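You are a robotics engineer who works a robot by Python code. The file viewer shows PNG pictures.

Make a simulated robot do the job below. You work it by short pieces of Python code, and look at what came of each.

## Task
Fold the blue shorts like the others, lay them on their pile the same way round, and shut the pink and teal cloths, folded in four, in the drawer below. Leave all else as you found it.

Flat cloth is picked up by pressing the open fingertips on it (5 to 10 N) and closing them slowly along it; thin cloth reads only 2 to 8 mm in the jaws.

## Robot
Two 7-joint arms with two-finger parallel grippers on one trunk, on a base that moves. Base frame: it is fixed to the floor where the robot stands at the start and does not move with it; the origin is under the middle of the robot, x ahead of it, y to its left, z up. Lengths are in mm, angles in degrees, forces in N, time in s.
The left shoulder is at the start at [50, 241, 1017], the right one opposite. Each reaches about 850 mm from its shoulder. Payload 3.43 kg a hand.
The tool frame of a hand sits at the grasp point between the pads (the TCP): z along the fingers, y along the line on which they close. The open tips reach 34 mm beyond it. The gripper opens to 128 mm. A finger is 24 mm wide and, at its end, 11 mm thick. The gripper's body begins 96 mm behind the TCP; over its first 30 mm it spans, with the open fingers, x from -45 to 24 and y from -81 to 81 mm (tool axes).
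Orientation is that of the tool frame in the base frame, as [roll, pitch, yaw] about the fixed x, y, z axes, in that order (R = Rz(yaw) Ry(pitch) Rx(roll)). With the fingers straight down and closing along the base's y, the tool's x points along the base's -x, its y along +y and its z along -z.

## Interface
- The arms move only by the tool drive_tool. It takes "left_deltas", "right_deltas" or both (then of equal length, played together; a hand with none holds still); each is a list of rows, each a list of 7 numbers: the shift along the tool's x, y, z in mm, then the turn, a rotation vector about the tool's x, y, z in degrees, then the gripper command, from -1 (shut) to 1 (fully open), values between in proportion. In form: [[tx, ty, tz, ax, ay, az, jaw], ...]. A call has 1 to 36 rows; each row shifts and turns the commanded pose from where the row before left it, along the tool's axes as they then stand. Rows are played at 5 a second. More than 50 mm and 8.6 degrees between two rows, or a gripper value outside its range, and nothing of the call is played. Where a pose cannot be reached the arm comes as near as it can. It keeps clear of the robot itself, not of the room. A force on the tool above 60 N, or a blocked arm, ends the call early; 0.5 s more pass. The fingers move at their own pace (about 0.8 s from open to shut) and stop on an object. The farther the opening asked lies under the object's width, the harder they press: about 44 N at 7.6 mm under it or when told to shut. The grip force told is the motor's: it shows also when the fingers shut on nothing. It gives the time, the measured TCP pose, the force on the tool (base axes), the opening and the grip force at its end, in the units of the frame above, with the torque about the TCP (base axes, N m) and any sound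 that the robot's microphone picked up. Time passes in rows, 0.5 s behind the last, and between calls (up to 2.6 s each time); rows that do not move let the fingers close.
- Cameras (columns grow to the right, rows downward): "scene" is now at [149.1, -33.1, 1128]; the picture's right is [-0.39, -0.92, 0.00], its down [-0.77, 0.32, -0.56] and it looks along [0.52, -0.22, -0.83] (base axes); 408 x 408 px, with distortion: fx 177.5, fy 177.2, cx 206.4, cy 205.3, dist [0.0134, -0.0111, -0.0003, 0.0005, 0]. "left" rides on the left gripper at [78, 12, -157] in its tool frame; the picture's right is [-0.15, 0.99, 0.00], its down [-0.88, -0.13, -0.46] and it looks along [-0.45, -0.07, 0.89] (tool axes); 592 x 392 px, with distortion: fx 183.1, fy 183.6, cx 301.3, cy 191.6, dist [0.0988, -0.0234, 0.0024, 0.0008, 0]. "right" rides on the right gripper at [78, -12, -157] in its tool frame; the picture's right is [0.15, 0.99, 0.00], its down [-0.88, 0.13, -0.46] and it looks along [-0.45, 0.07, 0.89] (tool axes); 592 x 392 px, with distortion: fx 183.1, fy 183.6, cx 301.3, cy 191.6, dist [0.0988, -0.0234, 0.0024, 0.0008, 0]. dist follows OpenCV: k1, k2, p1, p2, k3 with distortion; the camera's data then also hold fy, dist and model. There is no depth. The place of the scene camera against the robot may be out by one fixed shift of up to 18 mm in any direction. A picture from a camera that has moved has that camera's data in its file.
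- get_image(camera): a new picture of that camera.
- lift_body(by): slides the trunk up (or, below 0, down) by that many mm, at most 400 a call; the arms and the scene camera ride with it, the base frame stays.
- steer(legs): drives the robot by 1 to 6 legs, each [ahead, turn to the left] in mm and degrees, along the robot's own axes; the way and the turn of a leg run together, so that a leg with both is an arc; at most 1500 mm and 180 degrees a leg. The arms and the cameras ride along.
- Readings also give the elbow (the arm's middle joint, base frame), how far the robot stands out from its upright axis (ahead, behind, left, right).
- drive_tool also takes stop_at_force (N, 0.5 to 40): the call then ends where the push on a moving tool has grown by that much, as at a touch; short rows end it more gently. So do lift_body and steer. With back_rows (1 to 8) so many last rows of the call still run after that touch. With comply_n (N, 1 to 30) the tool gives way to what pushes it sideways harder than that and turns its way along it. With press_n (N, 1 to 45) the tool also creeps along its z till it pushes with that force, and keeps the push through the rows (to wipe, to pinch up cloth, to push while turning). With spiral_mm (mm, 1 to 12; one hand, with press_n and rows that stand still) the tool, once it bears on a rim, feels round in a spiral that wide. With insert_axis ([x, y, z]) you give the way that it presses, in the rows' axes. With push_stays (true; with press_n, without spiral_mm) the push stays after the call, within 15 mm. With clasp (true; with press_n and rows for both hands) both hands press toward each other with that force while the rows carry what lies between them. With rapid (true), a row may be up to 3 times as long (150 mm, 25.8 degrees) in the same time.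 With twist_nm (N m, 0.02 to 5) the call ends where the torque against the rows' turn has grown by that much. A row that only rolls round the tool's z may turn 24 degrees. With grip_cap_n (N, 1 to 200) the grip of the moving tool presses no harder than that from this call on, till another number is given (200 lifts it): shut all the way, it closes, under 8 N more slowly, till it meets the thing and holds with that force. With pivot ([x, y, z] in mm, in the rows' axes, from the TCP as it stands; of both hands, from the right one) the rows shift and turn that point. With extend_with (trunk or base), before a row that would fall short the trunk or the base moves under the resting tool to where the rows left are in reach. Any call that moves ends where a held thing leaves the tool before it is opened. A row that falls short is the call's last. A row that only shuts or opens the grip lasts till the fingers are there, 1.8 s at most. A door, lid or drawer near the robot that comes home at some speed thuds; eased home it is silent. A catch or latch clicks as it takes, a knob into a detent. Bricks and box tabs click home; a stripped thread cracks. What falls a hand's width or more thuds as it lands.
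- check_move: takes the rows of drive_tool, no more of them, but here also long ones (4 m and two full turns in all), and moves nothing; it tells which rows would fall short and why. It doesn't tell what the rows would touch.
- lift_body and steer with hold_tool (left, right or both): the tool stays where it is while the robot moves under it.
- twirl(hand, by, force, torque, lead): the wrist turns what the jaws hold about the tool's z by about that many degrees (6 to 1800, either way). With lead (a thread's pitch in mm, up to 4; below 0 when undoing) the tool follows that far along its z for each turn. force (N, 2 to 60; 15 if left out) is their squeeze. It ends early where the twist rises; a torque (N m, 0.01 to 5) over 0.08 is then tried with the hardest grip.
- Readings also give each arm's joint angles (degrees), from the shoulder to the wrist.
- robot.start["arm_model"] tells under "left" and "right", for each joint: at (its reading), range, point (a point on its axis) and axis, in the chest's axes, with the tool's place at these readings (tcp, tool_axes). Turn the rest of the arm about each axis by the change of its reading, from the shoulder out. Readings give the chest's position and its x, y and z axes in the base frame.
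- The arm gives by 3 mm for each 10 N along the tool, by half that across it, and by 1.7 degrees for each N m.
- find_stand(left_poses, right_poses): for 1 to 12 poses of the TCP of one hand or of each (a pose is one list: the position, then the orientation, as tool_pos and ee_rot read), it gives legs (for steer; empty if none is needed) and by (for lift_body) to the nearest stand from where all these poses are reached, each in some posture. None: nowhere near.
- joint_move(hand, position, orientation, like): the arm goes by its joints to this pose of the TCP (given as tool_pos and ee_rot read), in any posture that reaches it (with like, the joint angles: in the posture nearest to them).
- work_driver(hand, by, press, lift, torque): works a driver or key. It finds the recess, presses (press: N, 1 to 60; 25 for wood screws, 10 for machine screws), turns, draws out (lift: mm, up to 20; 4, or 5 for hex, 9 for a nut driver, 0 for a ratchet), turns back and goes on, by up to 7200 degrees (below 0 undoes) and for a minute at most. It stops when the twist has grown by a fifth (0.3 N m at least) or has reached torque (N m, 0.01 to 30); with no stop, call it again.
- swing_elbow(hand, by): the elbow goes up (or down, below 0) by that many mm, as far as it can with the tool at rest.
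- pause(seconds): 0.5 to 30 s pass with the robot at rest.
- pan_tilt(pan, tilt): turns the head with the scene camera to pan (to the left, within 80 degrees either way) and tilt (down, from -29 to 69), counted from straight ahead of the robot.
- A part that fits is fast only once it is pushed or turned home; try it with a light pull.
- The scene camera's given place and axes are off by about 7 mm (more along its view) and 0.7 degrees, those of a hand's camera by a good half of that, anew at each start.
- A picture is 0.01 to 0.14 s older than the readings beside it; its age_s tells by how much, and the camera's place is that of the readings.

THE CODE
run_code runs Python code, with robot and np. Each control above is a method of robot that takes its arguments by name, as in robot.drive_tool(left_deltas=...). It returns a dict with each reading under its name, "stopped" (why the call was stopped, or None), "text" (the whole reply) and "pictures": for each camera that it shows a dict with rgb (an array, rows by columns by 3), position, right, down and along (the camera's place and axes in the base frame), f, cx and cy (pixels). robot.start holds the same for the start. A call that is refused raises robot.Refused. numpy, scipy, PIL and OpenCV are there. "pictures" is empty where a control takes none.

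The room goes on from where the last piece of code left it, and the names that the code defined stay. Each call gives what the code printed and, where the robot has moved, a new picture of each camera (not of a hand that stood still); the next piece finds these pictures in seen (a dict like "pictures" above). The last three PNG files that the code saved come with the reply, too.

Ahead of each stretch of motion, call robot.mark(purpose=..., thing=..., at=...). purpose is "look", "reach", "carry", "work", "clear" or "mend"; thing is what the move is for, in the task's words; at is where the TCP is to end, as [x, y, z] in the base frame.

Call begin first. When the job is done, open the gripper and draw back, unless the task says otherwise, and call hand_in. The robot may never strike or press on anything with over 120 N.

Request:
begin()

```text
The code runs in /workdir/runs/start0.
time_s: 0.0
left_tool_pos: [436.2, 182.5, 887.2]
left_ee_rot: [180.0, -0.1, 180.0]
left_contact_force: [0.0, 0.0, 0.0]
left_ft_torque: [0.0, 0.0, 0.0]
left_finger_gap: 128.0
left_gripper_force: 0.1
left_joint angles: [105.4, 42.8, -90.0, 104.5, 103.7, -97.3, 62.5]
left_elbow: [282.0, 437.0, 1081.1]
right_tool_pos: [458.7, -215.3, 887.6]
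right_ee_rot: [-180.0, 0.0, -180.0]
right_contact_force: [0.0, 0.0, 0.0]
right_ft_torque: [0.0, 0.0, 0.0]
right_finger_gap: 128.0
right_gripper_force: 0.0
right_joint angles: [107.3, 45.4, -93.5, 99.9, -76.5, 96.6, -125.1]
right_elbow: [272.0, -448.0, 1085.0]
trunk travel left (down, up): [-188.0, 213.0]
robot x, y, heading: [-0.8, -0.3, -0.0]
stands out: [510.0, 280.0, 500.0, 510.0]
chest position: [-0.0, -0.0, 1016.6]
chest axes: [[1.0, 0.0, 0.0], [0.0, 1.0, 0.0], [0.0, 0.0, 1.0]]
head pan, tilt: [-22.7, 56.0]
at 0 s; pictures: scene, right, left
```

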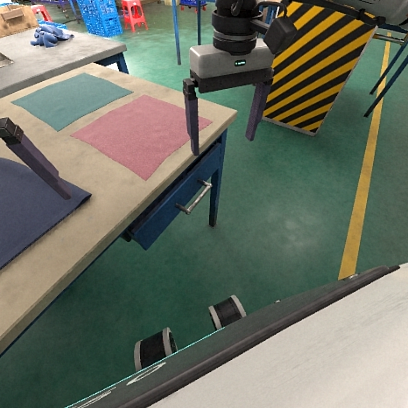

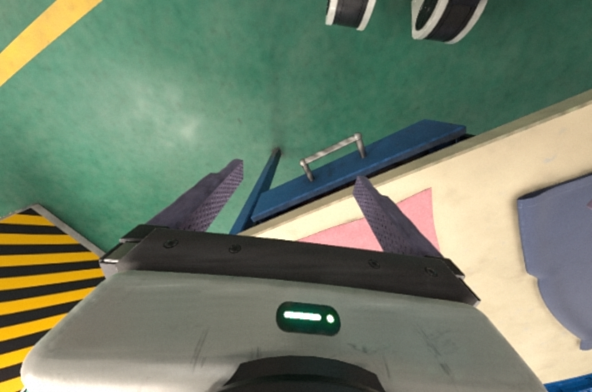

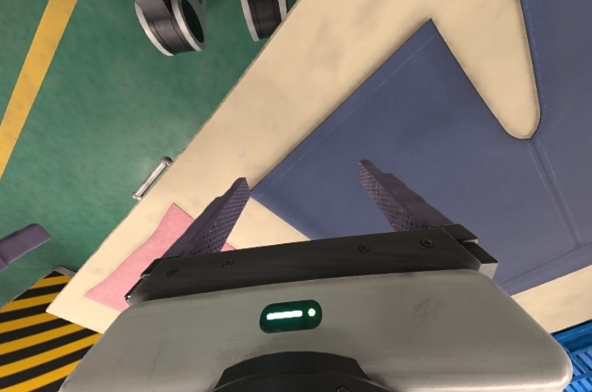

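```python
import numpy as np, cv2, pickle
from PIL import Image
print(robot.start.keys())
print(robot.start['arm_model'])
for k,v in robot.start['pictures'].items():
    print(k,{a:b for a,b in v.items() if a!='rgb'})
def save(p,name,s=2):
    im=Image.fromarray(p['rgb']); im=im.resize((im.width*s,im.height*s),Image.LANCZOS); im.save(name)
P={}
P['s0']=robot.start['pictures']['scene'];P['l0']=robot.start['pictures']['left'];P['r0']=robot.start['pictures']['right']
robot.mark(purpose="look",thing="table with shorts, pile and cloths",at=[436,182,887])
r=robot.pan_tilt(pan=35,tilt=40)
print(r['text'])
P['s1']=r['pictures']['scene'] if r['pictures'] else robot.get_image(camera='scene')['pictures']['scene']
save(P['s1'],'s1.png',3)
```

```text
dict_keys(['stopped', 'text', 'time_s', 'left_tool_pos', 'left_ee_rot', 'left_contact_force', 'left_ft_torque', 'left_finger_gap', 'left_gripper_force', 'left_joint angles', 'left_elbow', 'right_tool_pos', 'right_ee_rot', 'right_contact_force', 'right_ft_torque', 'right_finger_gap', 'right_gripper_force', 'right_joint angles', 'right_elbow', 'trunk travel left (down, up)', 'robot x, y, heading', 'stands out', 'chest position', 'chest axes', 'head pan, tilt', 'pictures', 'arm_model'])
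{'left': {'at': [105.44, 42.81, -90.03, 104.47, 103.75, -97.26, 62.54], 'range': [[-66.0, 170.0], [-23.0, 147.0], [-147.0, 147.0], [2.0, 144.0], [-164.0, 164.0], [-115.0, 115.0], [-172.0, 172.0]], 'point': [[50.0, 176.7, 0.0], [50.0, 241.1, 0.0], [115.8, 304.4, 18.2], [282.3, 437.2, 64.2], [343.2, 362.2, 80.9], [436.6, 182.6, 106.6], [436.5, 182.6, 51.6]], 'axis': [[0.0, -1.0, 0.0], [-0.2663, 0.0, 0.9639], [-0.7071, -0.6796, -0.1953], [0.2659, 0.0004, -0.964], [-0.4577, 0.8801, -0.1259], [-0.8873, -0.4612, 0.0015], [0.0015, 0.0003, 1.0]], 'slides': [False, False, False, False, False, False, False], 'tcp': [436.2, 182.5, -129.4], 'tool_axes': [[-1.0, -0.0001, 0.0015], [-0.0001, 1.0, -0.0003], [-0.0015, -0.0003, -1.0]]}, 'right': {'at': [107.32, 45.36, -93.51, 99.86, -76.45, 96.58, -125.05], 'range': [[-66.0, 170.0], [-23.0, 147.0], [-147.0, 147.0], [2.0, 144.0], [-164.0, 164.0], [-115.0, 115.0], [-172.0, 172.0]], 'point': [[50.0, -176.8, 0.0], [50.0, -241.2, 0.0], [112.4, -307.3, 19.5], [271.9, -447.7, 67.9], [342.3, -381.3, 83.6], [458.8, -215.4, 107.0], [458.8, -215.4, 52.0]], 'axis': [[0.0, -1.0, 0.0], [0.2977, 0.0, -0.9547], [0.6709, -0.7115, 0.2092], [-0.2556, 0.043, 0.9658], [0.571, 0.8129, 0.1149], [-0.8183, 0.5747, 0.0004], [-0.0002, 0.0005, -1.0]], 'slides': [False, False, False, False, False, False, False], 'tcp': [458.7, -215.3, -129.0], 'tool_axes': [[-1.0, 0.0005, 0.0002], [0.0005, 1.0, 0.0005], [-0.0002, 0.0005, -1.0]]}}
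scene {'position': array([ 149.1,  -33.1, 1128. ]), 'right': array([-0.3856, -0.9227,  0.    ]), 'down': array([-0.765 ,  0.3197, -0.559 ]), 'along': array([ 0.5158, -0.2155, -0.8291]), 'f': 177.5, 'cx': 206.4, 'cy': 205.3, 'fy': 177.2, 'dist': array([ 0.0134, -0.0111, -0.0003,  0.0005,  0.    ]), 'model': 'radial', 'age_s': 0.077}
right {'position': array([ 380.5, -227.1, 1044.5]), 'right': array([-1.445e-01,  9.895e-01,  1.000e-04]), 'down': array([0.88  , 0.1284, 0.4574]), 'along': array([ 0.4526,  0.0662, -0.8893]), 'f': 183.1, 'cx': 301.3, 'cy': 191.6, 'fy': 183.6, 'dist': array([ 0.0988, -0.0234,  0.0024,  0.0008,  0.    ]), 'model': 'radial', 'age_s': 0.083}
left {'position': array([ 358.8,  193.9, 1043.4]), 'right': array([ 1.477e-01,  9.890e-01, -7.000e-04]), 'down': array([ 0.8802, -0.1312,  0.4559]), 'along': array([ 0.4508, -0.0679, -0.89  ]), 'f': 183.1, 'cx': 301.3, 'cy': 191.6, 'fy': 183.6, 'dist': array([ 0.0988, -0.0234,  0.0024,  0.0008,  0.    ]), 'model': 'radial', 'age_s': 0.092}
time_s: 1.7
left_tool_pos: [436.2, 182.5, 887.2]
left_ee_rot: [180.0, -0.1, 180.0]
left_contact_force: [-0.1, 0.0, 0.3]
left_ft_torque: [0.02, -0.03, -0.01]
left_finger_gap: 128.0
left_gripper_force: 0.0
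left_joint angles: [105.4, 42.8, -90.0, 104.5, 103.7, -97.3, 62.5]
left_elbow: [282.0, 437.0, 1081.1]
right_tool_pos: [458.7, -215.3, 887.6]
right_ee_rot: [-180.0, 0.0, -180.0]
right_contact_force: [0.0, 0.0, 0.0]
right_ft_torque: [-0.01, 0.0, -0.01]
right_finger_gap: 128.0
right_gripper_force: 0.1
right_joint angles: [107.3, 45.4, -93.5, 99.9, -76.4, 96.6, -125.1]
right_elbow: [272.0, -448.0, 1085.0]
trunk travel left (down, up): [-188.0, 213.0]
robot x, y, heading: [-0.8, -0.3, -0.0]
stands out: [510.0, 280.0, 500.0, 510.0]
chest position: [-0.0, -0.0, 1016.6]
chest axes: [[1.0, 0.0, 0.0], [0.0, 1.0, 0.0], [0.0, 0.0, 1.0]]
head pan, tilt: [34.9, 40.0]
at 2 s; pictures: scene, s1.png
```

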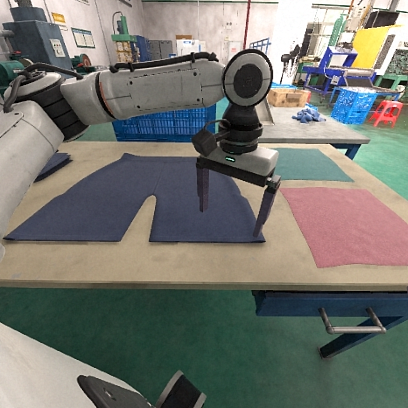

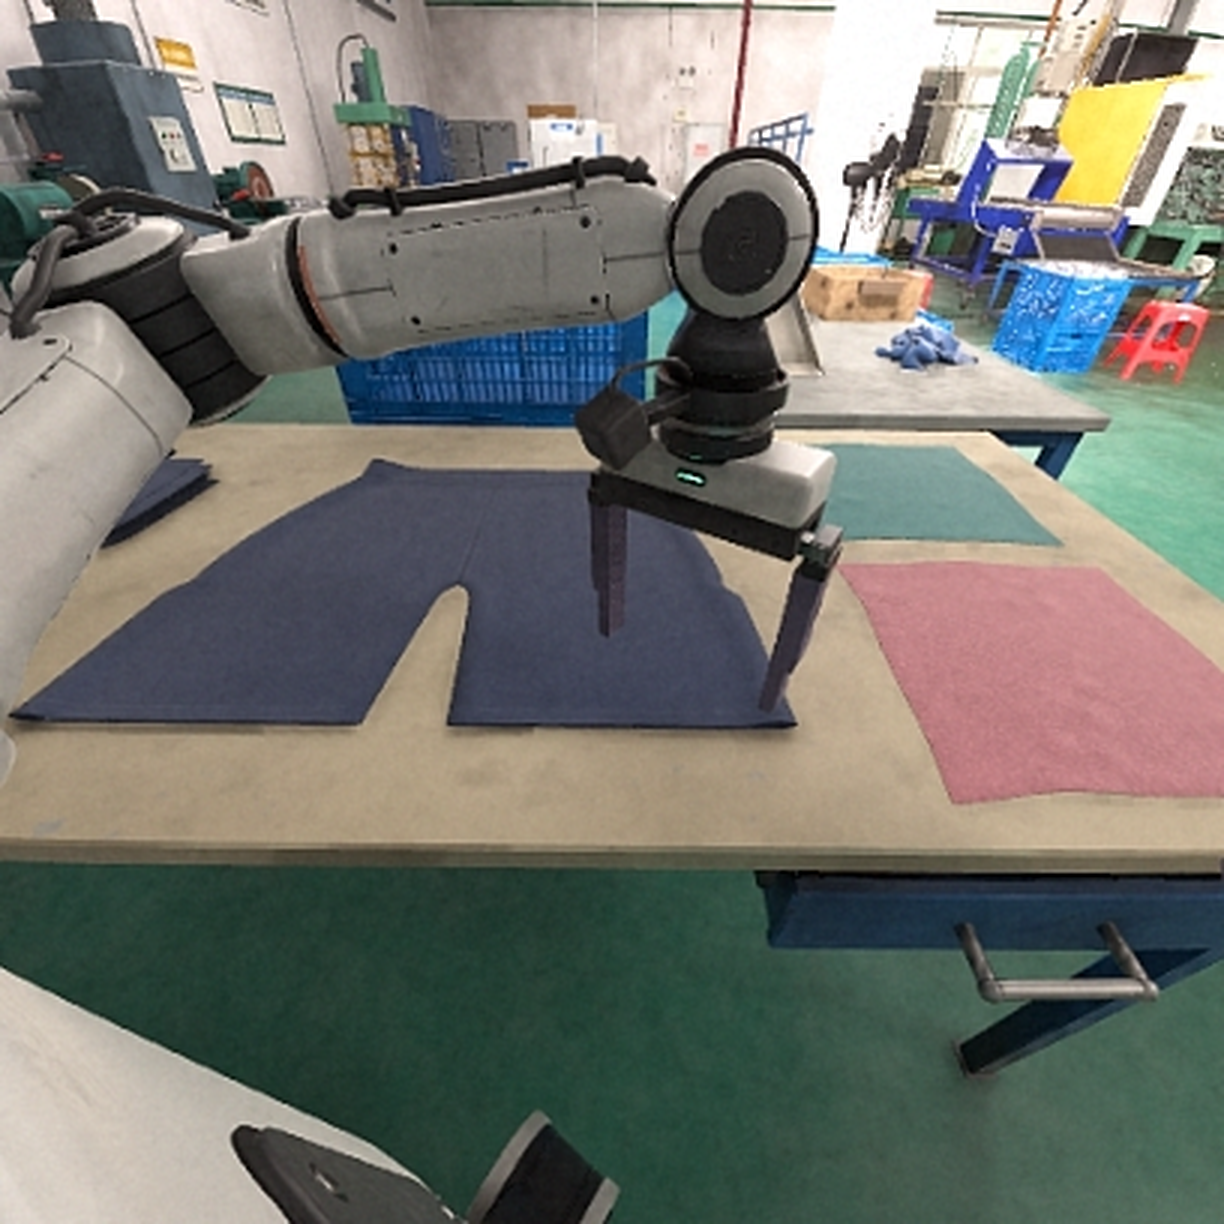

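```python
def K(p): return np.array([[p['f'],0,p['cx']],[0,p.get('fy',p['f']),p['cy']],[0,0,1.]])
def ray(p,u,v):
    x=cv2.undistortPointsIter(np.array([[[u,v]]],float),K(p),np.array(p['dist'],float),None,None,(3,100,1e-9))[0,0]
    d=x[0]*np.array(p['right'])+x[1]*np.array(p['down'])+np.array(p['along'])
    return np.array(p['position'],float),d/np.linalg.norm(d)
def onz(p,u,v,z):
    o,d=ray(p,u,v); return o+d*(z-o[2])/d[2]
def proj(p,X):
    X=np.atleast_2d(X)-p['position']
    c=np.stack([X@p['right'],X@p['down'],X@p['along']],-1)
    x=c[:,0]/c[:,2];y=c[:,1]/c[:,2];k1,k2,p1,p2,k3=p['dist']
    r2=x*x+y*y;g=1+k1*r2+k2*r2**2+k3*r2**3
    u=p['f']*(x*g+2*p1*x*y+p2*(r2+2*x*x))+p['cx'];v=p.get('fy',p['f'])*(y*g+p1*(r2+2*y*y)+2*p2*x*y)+p['cy']
    bad=(c[:,2]<=1)|(r2>3.6)
    u[bad]=-1e4;v[bad]=-1e4
    return np.stack([u,v],-1)
def tri(obs):
    A=np.zeros((3,3));b=np.zeros(3)
    for p,u,v in obs:
        o,d=ray(p,u,v);M=np.eye(3)-np.outer(d,d);A+=M;b+=M@o
    X=np.linalg.solve(A,b)
    return X.round(1),[np.round(proj(p,X)[0]-[u,v],1).tolist() for p,u,v in obs]
save(P['l0'],'l0.png',3);save(P['r0'],'r0.png',3);save(P['s0'],'s0.png',3)
print({a:b for a,b in P['s1'].items() if a!='rgb'})
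s1=P['s1'];l0=P['l0'];r0=P['r0'];s0=P['s0']
print(tri([(s1,265.3,241.3),(l0,250,194),(r0,517,198),(s0,91,194)]))
print(tri([(s1,149.3,241),(l0,431,18)]))
print(tri([(s1,317,267.5),(l0,174,202),(r0,431,187),(s0,145,180)]))
print(tri([(s1,152,194.5),(l0,524,139)]))
```

```text
{'position': array([ 156.2,   60.1, 1154.8]), 'right': array([ 0.5726, -0.8198,  0.    ]), 'down': array([-0.5271, -0.3682, -0.7659]), 'along': array([ 0.6279,  0.4385, -0.643 ]), 'f': 177.5, 'cx': 206.4, 'cy': 205.3, 'fy': 177.2, 'dist': array([ 0.0134, -0.0111, -0.0003,  0.0005,  0.    ]), 'model': 'radial', 'age_s': 0.083}
(array([473.3, 103. , 802. ]), [[-0.3, -1.2], [2.1, -0.6], [7.9, 3.5], [6.2, 1.6]])
(array([311.6, 338.1, 790.4]), [[2.7, 1.4], [9.6, -6.4]])
(array([474.6, -16. , 795.8]), [[-0.8, -1.7], [1.2, 0.8], [4.8, 2.2], [4.3, 1.9]])
(array([459.9, 493.5, 776.3]), [[2.8, 2.3], [15.1, -1.9]])
at 2 s; pictures: l0.png, r0.png, s0.png
```

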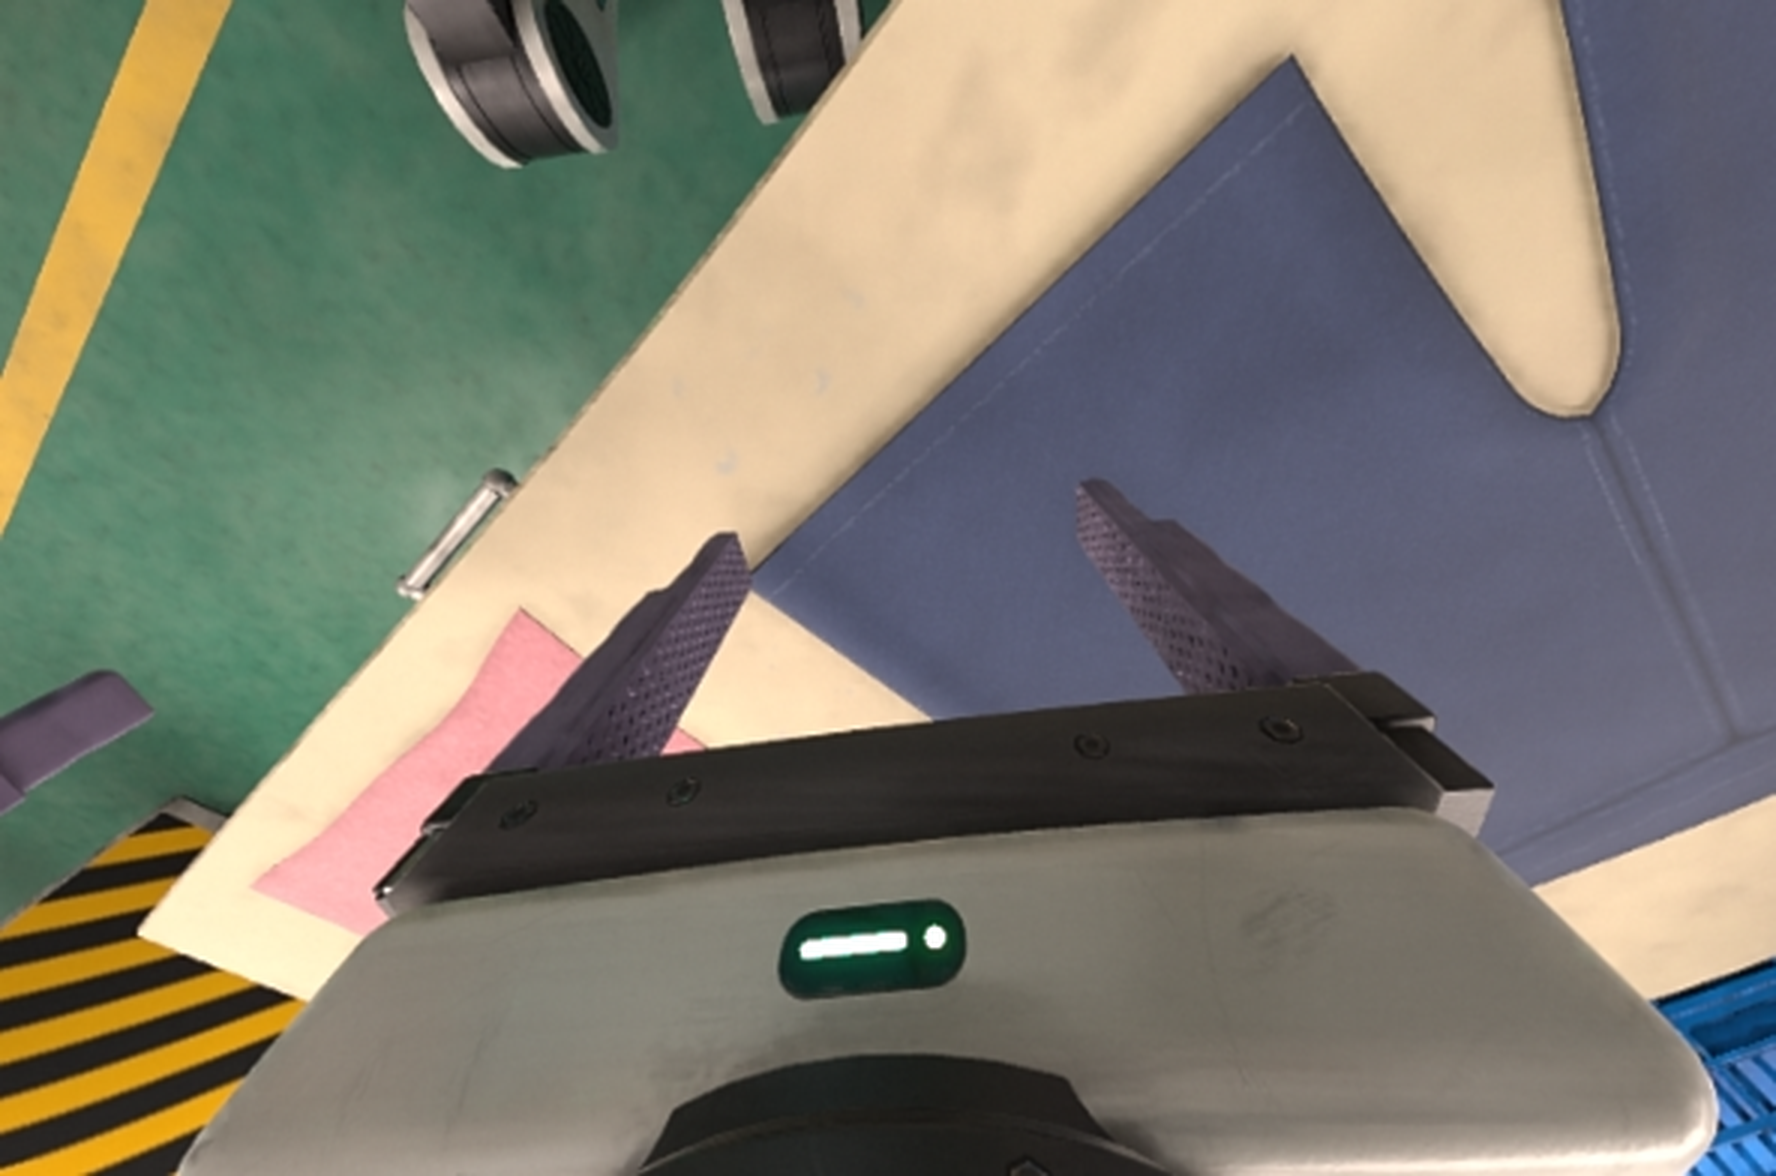

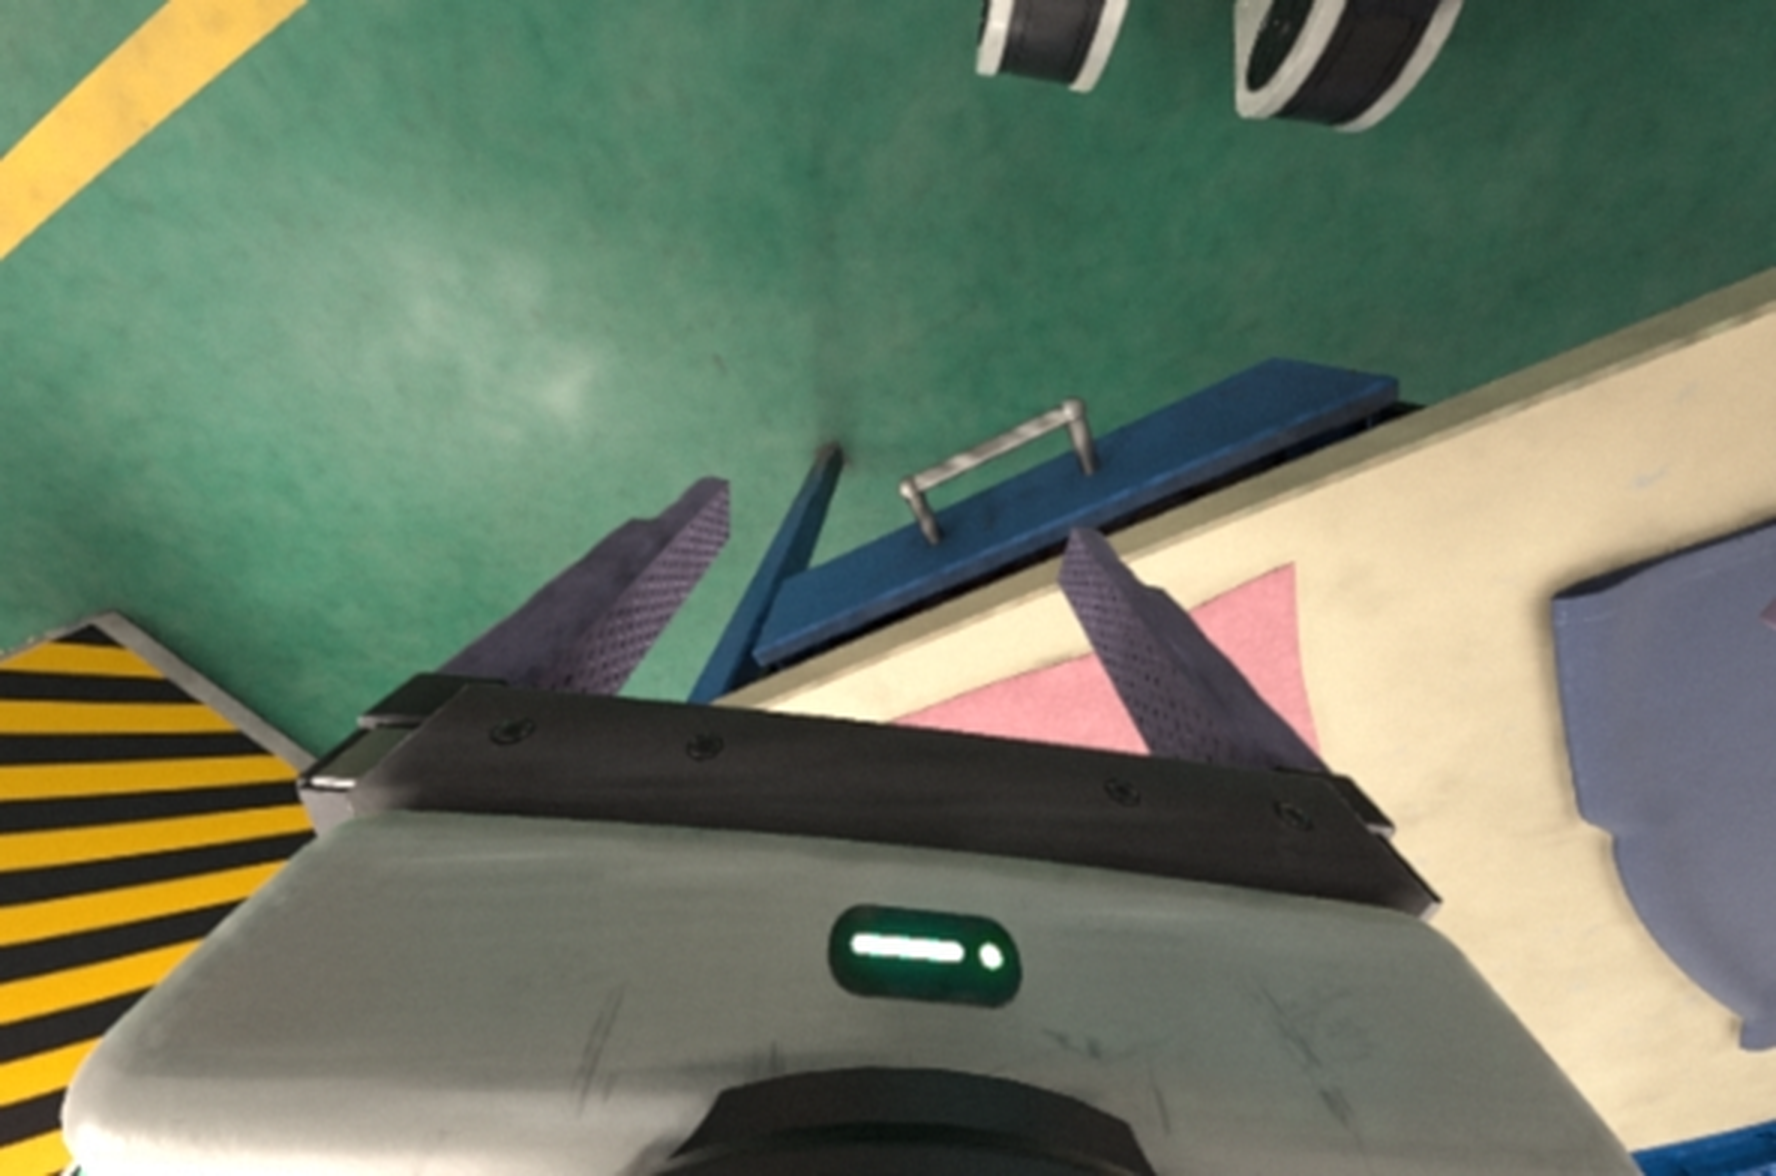

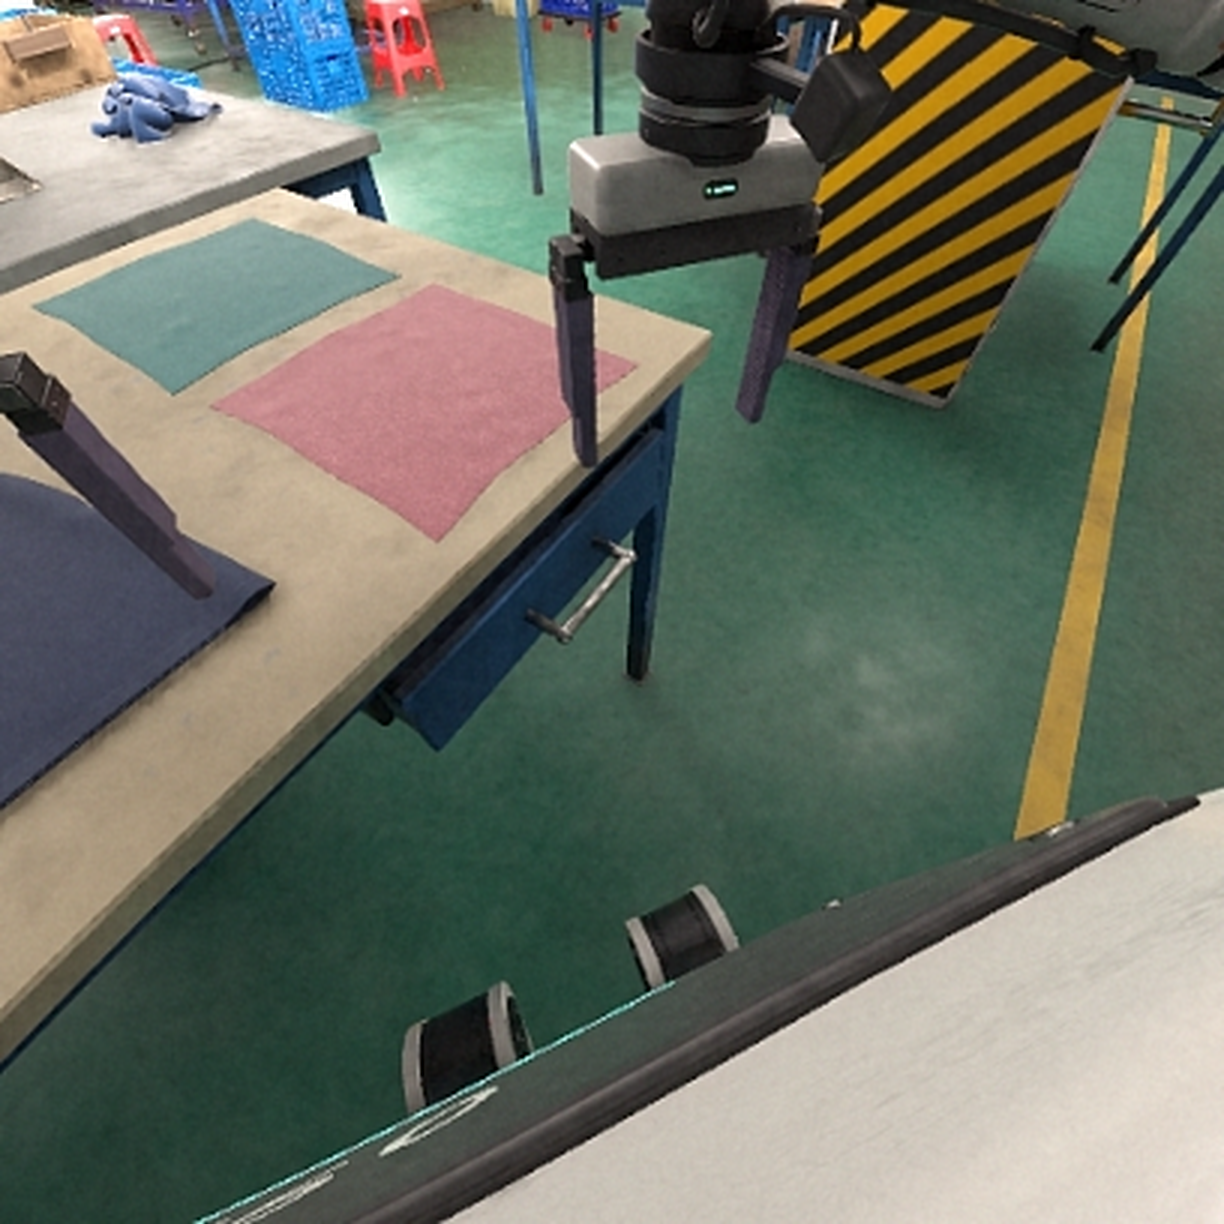

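```python
TH=np.radians(35.)
def setframe(th):
    global TH,EU,EV
    TH=th;EU=np.array([np.cos(th),np.sin(th),0]);EV=np.array([-np.sin(th),np.cos(th),0])
setframe(TH)
def W(u,v,z): return u*EU+v*EV+np.array([0,0,z])
def T(X): X=np.array(X,float); return np.array([X@EU,X@EV,X[2]])
def ortho(p,z,ur=(300,1150),vr=(-700,1100),s=1.0,name=None,grid=100,gain=1.0,marks=()):
    us=np.arange(ur[1],ur[0],-1/s);vs=np.arange(vr[1],vr[0],-1/s)
    UU,VV=np.meshgrid(us,vs,indexing='ij')
    X=UU.reshape(-1,1)*EU+VV.reshape(-1,1)*EV+np.array([0,0,z])
    q=proj(p,X).reshape(len(us),len(vs),2).astype(np.float32)
    im=cv2.remap(p['rgb'],q[...,0],q[...,1],cv2.INTER_CUBIC)
    im=np.clip(im.astype(float)*gain,0,255).astype(np.uint8).copy()
    if grid:
        ov=im.copy()
        for u in range(int(np.ceil(ur[0]/grid))*grid,int(ur[1]),grid):
            y=int(round((ur[1]-u)*s));cv2.line(ov,(0,y),(im.shape[1],y),(255,255,0),1);cv2.putText(im,str(u),(2,y-2),0,0.45,(255,255,255),1);cv2.putText(ov,str(u),(2,y-2),0,0.45,(255,255,255),1)
        for v in range(int(np.ceil(vr[0]/grid))*grid,int(vr[1]),grid):
            x=int(round((vr[1]-v)*s));cv2.line(ov,(x,0),(x,im.shape[0]),(255,255,0),1);cv2.putText(im,str(v),(x+2,12),0,0.45,(255,255,255),1);cv2.putText(ov,str(v),(x+2,12),0,0.45,(255,255,255),1)
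        im=cv2.addWeighted(im,0.7,ov,0.3,0)
    for m in marks:
        cv2.circle(im,(int((vr[1]-m[1])*s),int((ur[1]-m[0])*s)),4,(255,0,0),-1)
    if name: Image.fromarray(im).save(name)
    return im
ortho(s1,792,name='o1.png',s=0.9)
robot.mark(purpose="look",thing="pile of folded shorts",at=[436,182,887])
r=robot.pan_tilt(pan=70,tilt=35)
P['s2']=r['pictures']['scene'] if r['pictures'] else robot.get_image(camera='scene')['pictures']['scene']
save(P['s2'],'s2.png',3)
```

```text
at 3 s; pictures: scene, o1.png, s2.png
```

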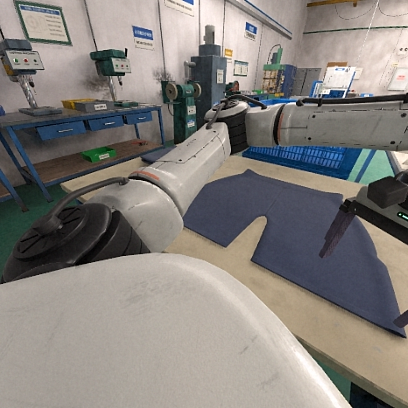

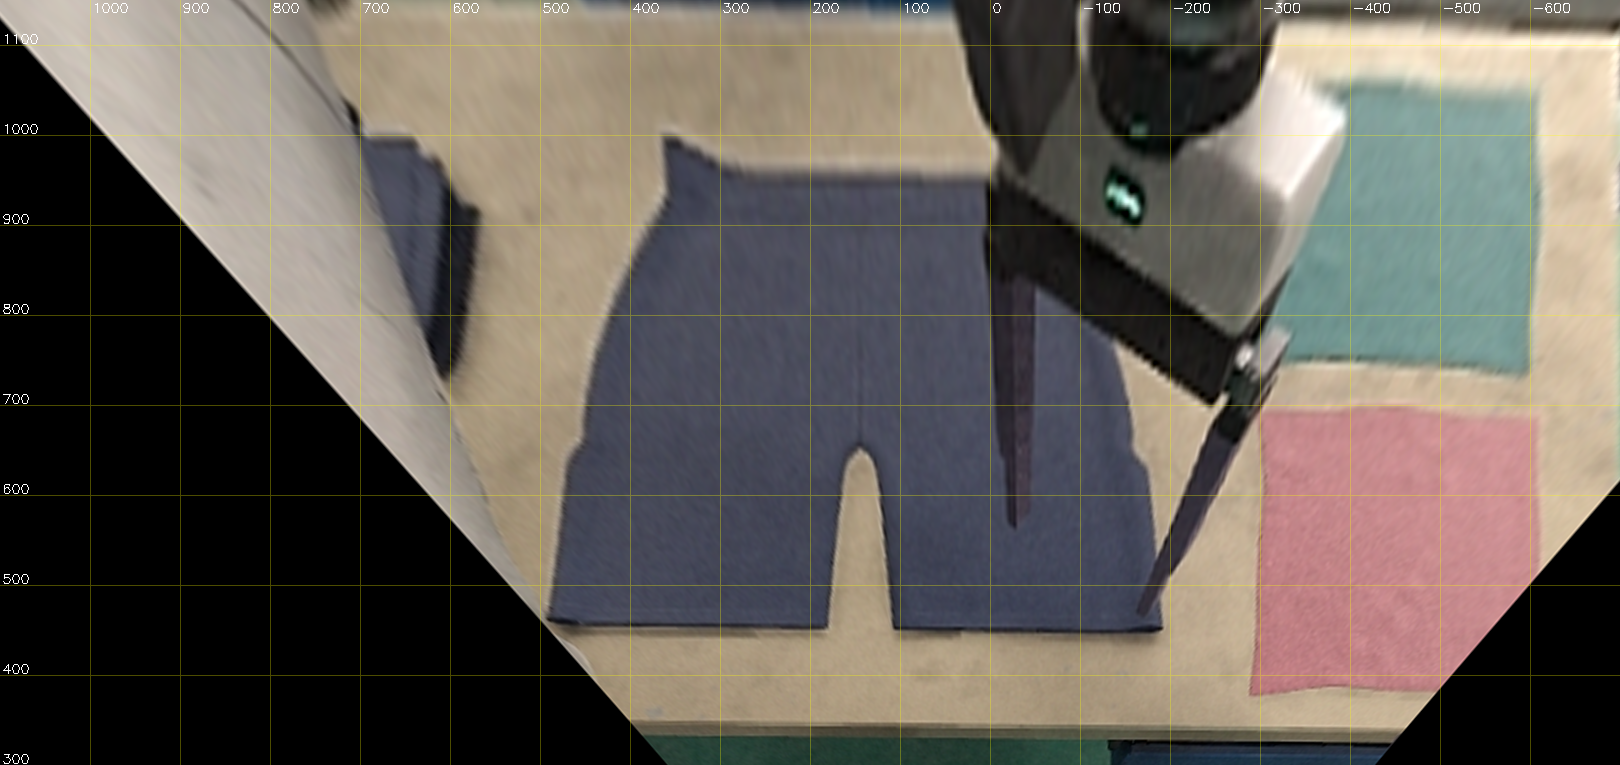

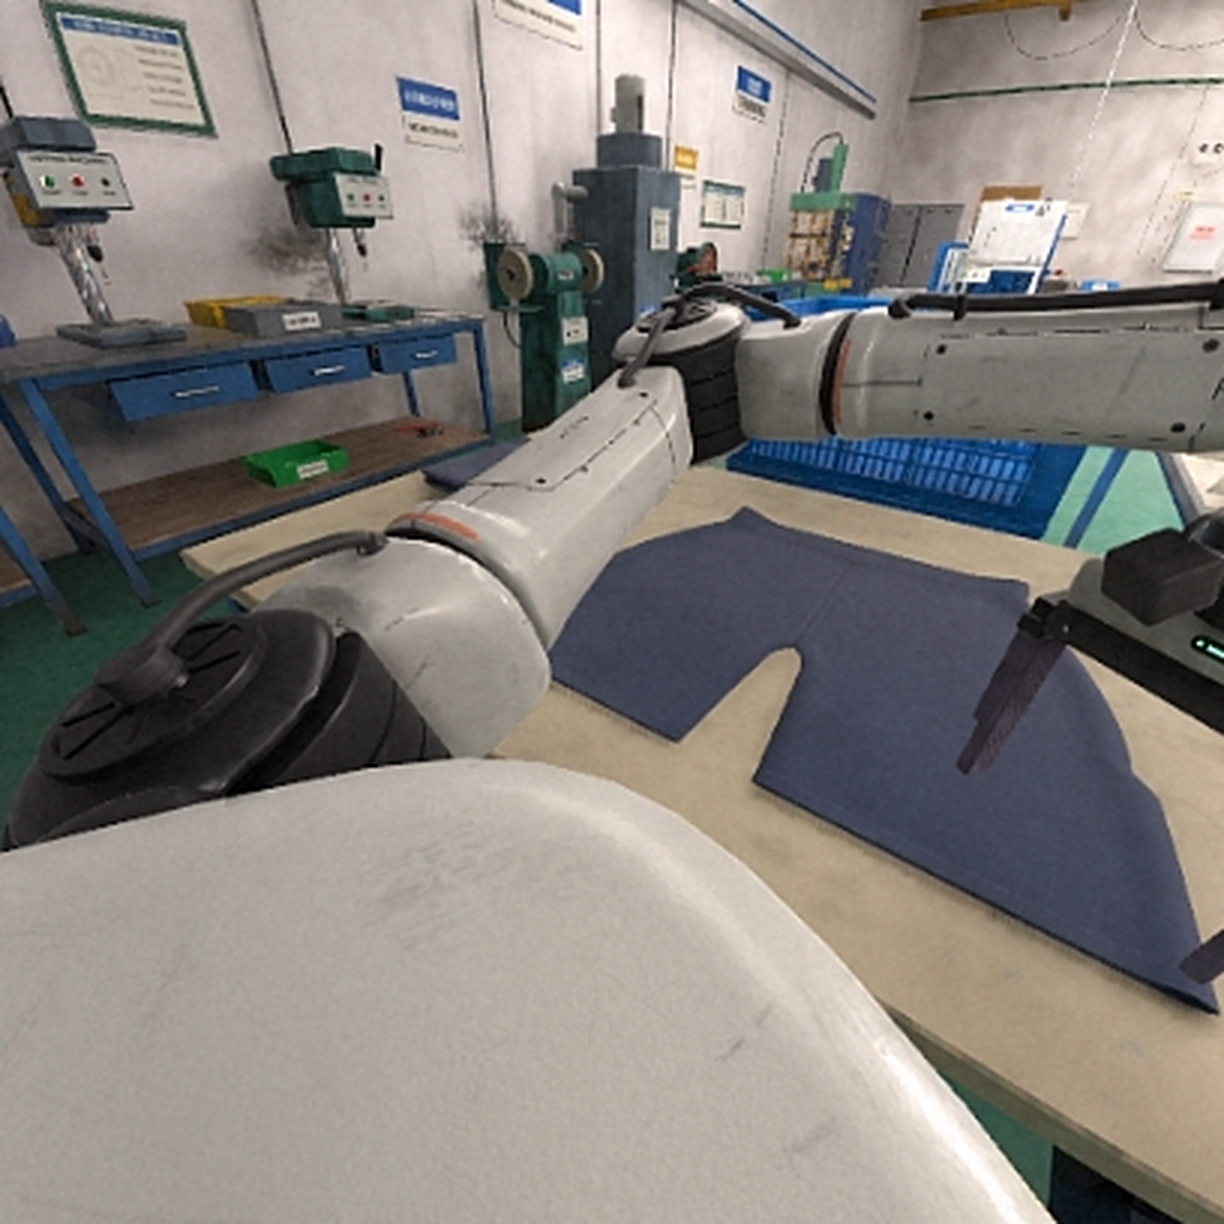

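```python
from scipy.spatial.transform import Rotation as Rot
from scipy.optimize import least_squares
AM=robot.start['arm_model']
def fk(hand,q,full=False):
    m=AM[hand];R=np.eye(3);t=np.zeros(3);pts=[]
    for i in range(7):
        a=np.array(m['axis'][i]);a/=np.linalg.norm(a);p=np.array(m['point'][i])
        pts.append(R@p+t)
        Ri=Rot.from_rotvec(a*np.radians(q[i]-m['at'][i])).as_matrix()
        t=R@(p-Ri@p)+t;R=R@Ri
    X=R@np.array(m['tcp'])+t;Rt=R@np.array(m['tool_axes']).T
    return (X,Rt,pts) if full else (X,Rt)
def Rdown(yaw=0,tilt=0,tiltdir=0):
    # table frame: yaw of hand (0: camera toward robot, closing along v); fingers tilted toward direction tiltdir (deg from u)
    R=Rot.from_euler('z',yaw,degrees=True).as_matrix()@np.diag([-1.,1,-1])
    d=np.array([np.cos(np.radians(tiltdir)),np.sin(np.radians(tiltdir)),0]);ax=np.cross([0,0,-1],d)
    return Rot.from_euler('z',TH).as_matrix()@Rot.from_rotvec(ax*np.radians(tilt)).as_matrix()@R
def eul(R): return Rot.from_matrix(R).as_euler('xyz',degrees=True)
def pose(u,v,z,**k): return list(map(float,W(u,v,z)))+list(map(float,eul(Rdown(**k))))
def simlegs(legs,x=0,y=0,h=0):
    h=np.radians(h)
    for a,t in legs:
        t=np.radians(t)
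        if abs(t)<1e-6: x+=a*np.cos(h);y+=a*np.sin(h)
        else: x+=a/t*(np.sin(h+t)-np.sin(h));y+=-a/t*(np.cos(h+t)-np.cos(h))
        h+=t
    return T([x,y,0])[:2].round(),round(np.degrees(h-TH),1)
for L,Rr in [([pose(850,150,830)],None),([pose(950,350,830)],None),([pose(850,350,830)],[pose(850,-50,830)]),([pose(800,350,830)],[pose(800,-50,830)]),([pose(900,350,830)],[pose(900,-50,830)]),([pose(950,350,830)],[pose(950,-50,830)]),([pose(1040,-320,830)],None),([pose(1040,-320,830)],[pose(1040,-590,830)])]:
    kw={}
    if L: kw['left_poses']=L
    if Rr: kw['right_poses']=Rr
    try:
        r=robot.find_stand(**kw);print(r['text'], simlegs(r['legs']) if r.get('legs') is not None else None)
    except Exception as e: print('E',e)
for px in [(350,28),(450,38)]: print(onz(r0,*px,50))
print(T(tri([(r0,357,136),(s0,188,212),(l0,165,161),(s1,330,330)])[0]),tri([(r0,357,136),(s0,188,212),(l0,165,161),(s1,330,330)]))
print(T(tri([(r0,302,163),(s0,210,185),(l0,136,196),(s1,383,330)])[0]))
```

```text
legs: [[0.0, -90.0], [-225.0, 0.0], [0.0, 60.0]]
by: 0.0 (array([129., 184.]), np.float64(-65.0))
legs: [[0.0, -78.7], [-382.4, 0.0], [0.0, 18.7]]
by: 0.0 (array([154., 350.]), np.float64(-95.0))
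legs: None
by: None None
legs: None
by: None None
legs: None
by: None None
legs: None
by: None None
legs: [[0.0, -19.7], [1115.0, 0.0], [0.0, 19.7]]
by: 0.0 (array([ 644., -910.]), np.float64(-35.0))
legs: None
by: None None
[126.4211037  -66.49800737  50.        ]
[109.38763625 339.58125067  50.        ]
[ 299.59584718 -333.32165899  659.6       ] (array([ 436.6, -101.2,  659.6]), [[1.9, 0.8], [3.0, -0.2], [1.4, -1.9], [-0.5, -2.7]])
[ 298.34136604 -458.54927686  660.        ]
at 3 s; pictures: scene
```

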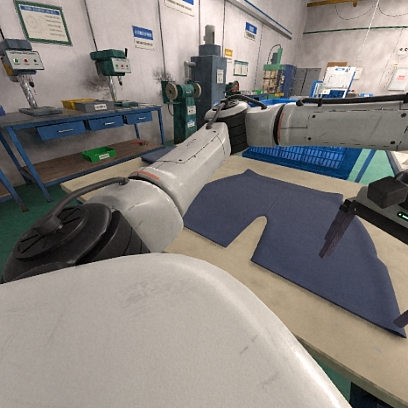

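```python
for u in [600,650,700,750]:
    r=robot.find_stand(left_poses=[pose(u,380,830)],right_poses=[pose(u,-80,830)]);print(u,r['text'], simlegs(r['legs']) if r.get('legs') is not None else None)
for u in [800,850,900,950]:
    r=robot.find_stand(left_poses=[pose(u,380,830,tilt=40)],right_poses=[pose(u,-80,830,tilt=40)]);print(u,r['text'], simlegs(r['legs']) if r.get('legs') is not None else None)
print(tri([(s0,228,310),(r0,350,15)]),tri([(s0,228,310),(r0,450,20)]),tri([(s0,153,345),(r0,450,20)]),tri([(s0,153,345),(l0,263,20)]),tri([(s0,228,310),(l0,170,30)]),sep='\n')
```

```text
600 legs: [[0.0, 45.0], [106.1, 0.0], [0.0, -15.0]]
by: 0.0 (array([104.,  18.]), np.float64(-5.0))
650 legs: [[0.0, 63.4], [167.7, 0.0], [0.0, -33.4]]
by: 0.0 (array([148.,  80.]), np.float64(-5.0))
700 legs: [[0.0, 71.6], [237.2, 0.0], [0.0, -41.6]]
by: 100.0 (array([190., 141.]), np.float64(-5.0))
750 legs: [[0.0, 71.6], [237.2, 0.0], [0.0, -41.6]]
by: 100.0 (array([190., 141.]), np.float64(-5.0))
800 legs: [[0.0, 63.4], [167.7, 0.0], [0.0, -33.4]]
by: 0.0 (array([148.,  80.]), np.float64(-5.0))
850 legs: [[0.0, 71.6], [237.2, 0.0], [0.0, -41.6]]
by: 100.0 (array([190., 141.]), np.float64(-5.0))
900 legs: [[0.0, 71.6], [237.2, 0.0], [0.0, -41.6]]
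by: 100.0 (array([190., 141.]), np.float64(-5.0))
950 legs: None
by: None None
(array([ 166.4, -124. ,  326.4]), [[-1.7, -0.7], [-1.3, -2.7]])
(array([209.7, -58.5, 684.3]), [[-21.5, -19.8], [3.1, -60.5]])
(array([162.6, 151. , 357.2]), [[2.1, 0.8], [1.4, 2.5]])
(array([176.6, 131.6, 422.3]), [[2.1, -5.4], [2.3, -7.1]])
(array([ 164.1, -124.5,  388.8]), [[0.3, -1.3], [0.5, -1.7]])
at 3 s; pictures: scene
```

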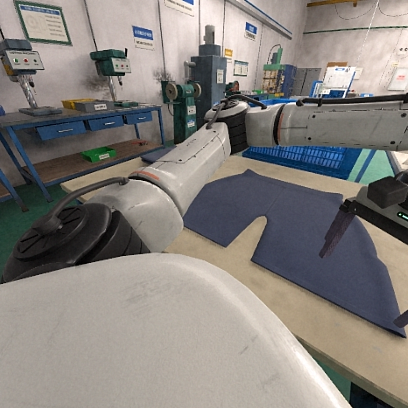

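```python
ST={}
def upd(r):
    for k,v in r.items():
        if k not in('pictures',): ST[k]=v
    return r
def brief(r):
    upd(r)
    s='t=%.1f stop=%s'%(r['time_s'],r['stopped'])
    for h in('left','right'):
        s+='\n %s T=%s F=%s gap=%.1f gf=%.1f q=%s'%(h,T(r[h+'_tool_pos']).round(1),T(r[h+'_contact_force']).round(1),r[h+'_finger_gap'],r[h+'_gripper_force'],r[h+'_joint angles'])
    x,y,hd=r['robot x, y, heading'];s+='\n base %s hd %.1f chest z %.0f'%(T([x,y,0])[:2].round(),hd-np.degrees(TH),r['chest position'][2])
    known=('time_s','left_','right_','trunk travel','robot x','stands out','chest ','head pan')
    for l in r['text'].split('\n'):
        if not l.startswith(known): s+='\n  >'+l
    print(s);return r
def pic(c): return robot.get_image(camera=c)['pictures'][c]
robot.mark(purpose="reach",thing="blue shorts",at=list(map(float,W(616,385,987))))
brief(robot.lift_body(by=100))
legs=[[0,97],[158,0],[120*np.radians(62),-62]]
print(simlegs(legs))
r=brief(robot.steer(legs=legs))
print(r['stands out'])
r=robot.pan_tilt(pan=15,tilt=42)
P['s3']=pic('scene');save(P['s3'],'s3.png',3)
```

```text
t=4.9 stop=None
 left T=[ 462.5 -100.8  986.5] F=[ 0.5 -0.1 -0.1] gap=128.0 gf=0.0 q=[105.1, 42.8, -89.9, 104.5, 103.5, -97.2, 62.5]
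 right T=[ 252.2 -439.7  986.3] F=[-0.9  1.2  0.4] gap=128.0 gf=0.0 q=[106.9, 45.5, -93.4, 100.0, -76.8, 96.5, -125.0]
 base [-1.  0.] hd -35.0 chest z 1118
(array([180., 203.]), np.float64(0.0))
t=13.4 stop=None
 left T=[612.8 391.  987.2] F=[-0.3 -0.6  0.2] gap=128.0 gf=0.1 q=[105.1, 42.8, -89.8, 104.5, 103.5, -97.3, 62.6]
 right T=[637.8  -7.  987.3] F=[-1.1  0.8  0.6] gap=128.0 gf=0.0 q=[106.9, 45.5, -93.3, 100.0, -76.7, 96.6, -125.0]
 base [174. 211.] hd 0.3 chest z 1118
[510.0, 280.0, 500.0, 510.0]
at 15 s; pictures: scene, right, left, s3.png
```

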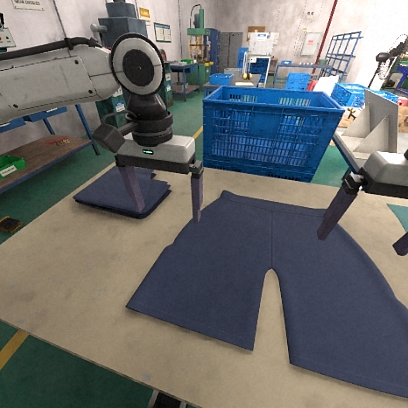

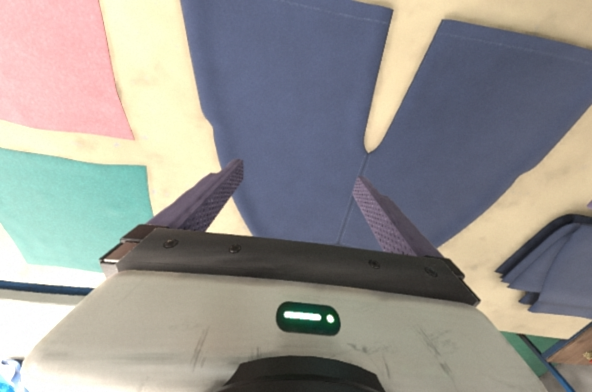

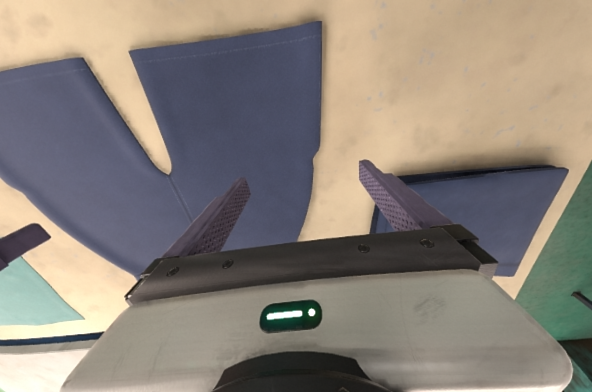

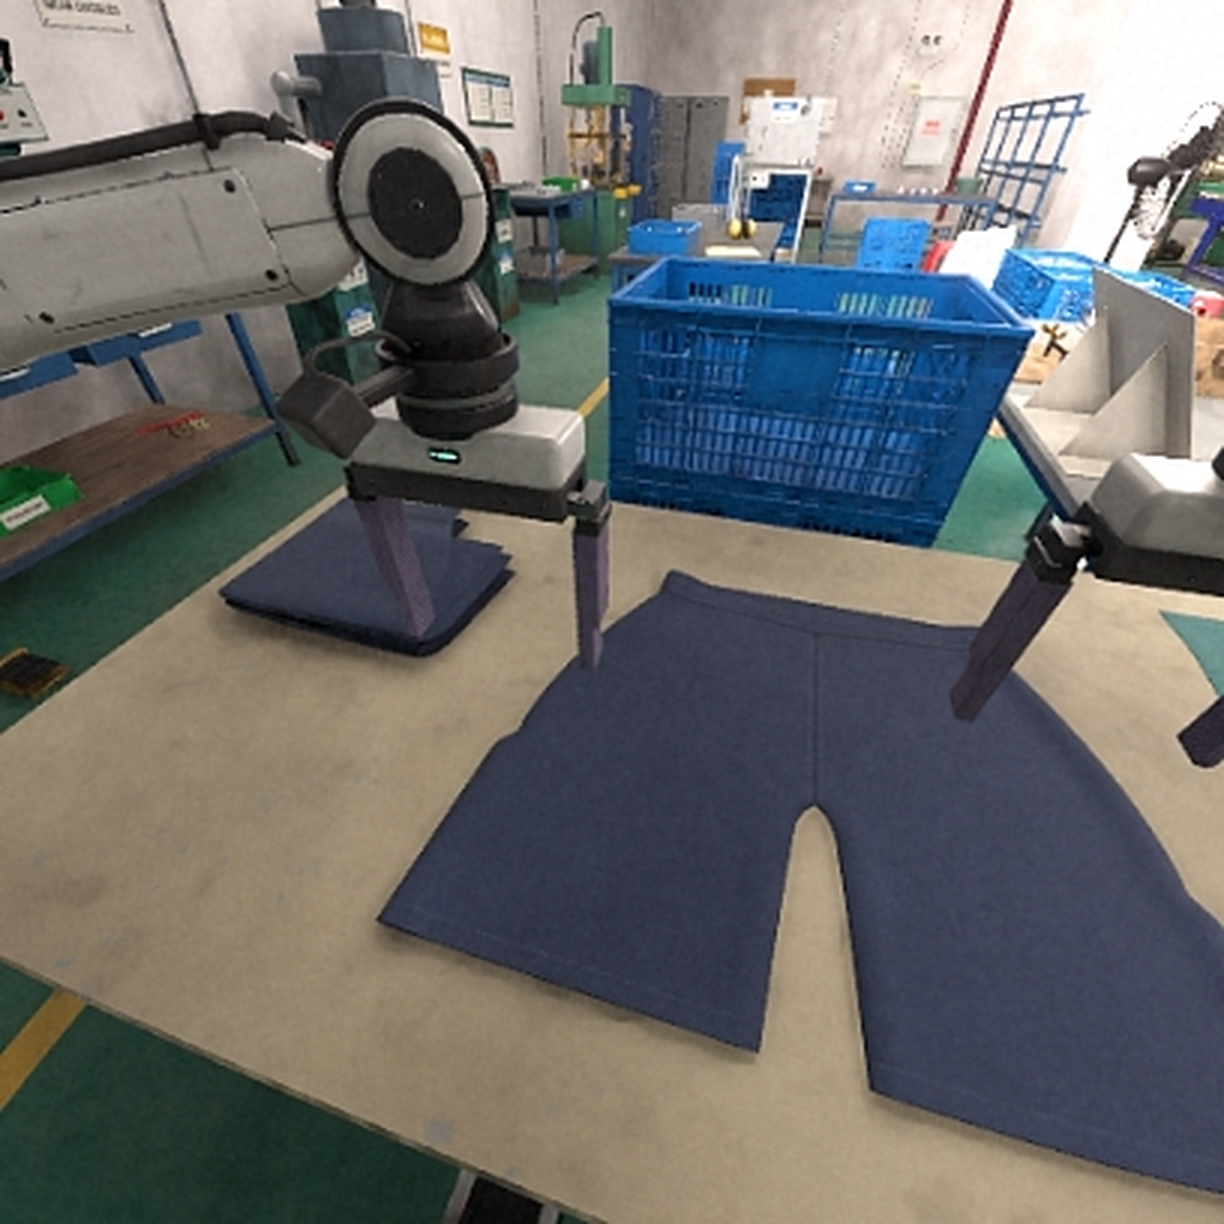

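```python
def avgpic(c,n=6):
    ps=[pic(c) for i in range(n)];p=dict(ps[-1]);p['rgb']=np.mean([q['rgb'] for q in ps],0).round().astype(np.uint8);return p
def crop(p,box,s,name=None,gamma=0.7):
    im=Image.fromarray(p['rgb']).crop(box);im=im.resize((im.width*s,im.height*s),Image.BICUBIC)
    a=(255*(np.asarray(im)/255.)**gamma).astype(np.uint8)
    if name: Image.fromarray(a).save(name)
    return a
P['s3']=avgpic('scene');P['l3']=avgpic('left');P['r3']=avgpic('right')
s3,l3,r3=P['s3'],P['l3'],P['r3']
crop(s3,(60,150,190,230),10,'a.png');crop(r3,(480,200,592,330),9,'b.png');crop(l3,(350,150,592,290),6,'c.png')
print(T(tri([(s3,253,350.5),(l3,129,50),(r3,443,19)])[0]),tri([(s3,253,350.5),(l3,129,50),(r3,443,19)]))
print(T(tri([(l3,129,50),(r3,443,19)])[0]),T(tri([(l3,169,175),(r3,369,152)])[0]),T(tri([(l3,83,57),(r3,392,9)])[0]))
print(T(tri([(s3,271,268.5),(l3,169,175),(r3,369,152)])[0]))
```

```text
[444.32457577 160.34372882 790.5       ] (array([272. , 386.2, 790.5]), [[0.6, -1.8], [-0.2, -2.9], [-0.8, 0.2]])
[446.47909865 159.93381278 793.1       ] [636.42108806 123.13203757 794.        ] [445.42048571  88.16105097 790.9       ]
[636.23287009 124.60668126 792.8       ]
at 15 s; pictures: a.png, b.png, c.png
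```

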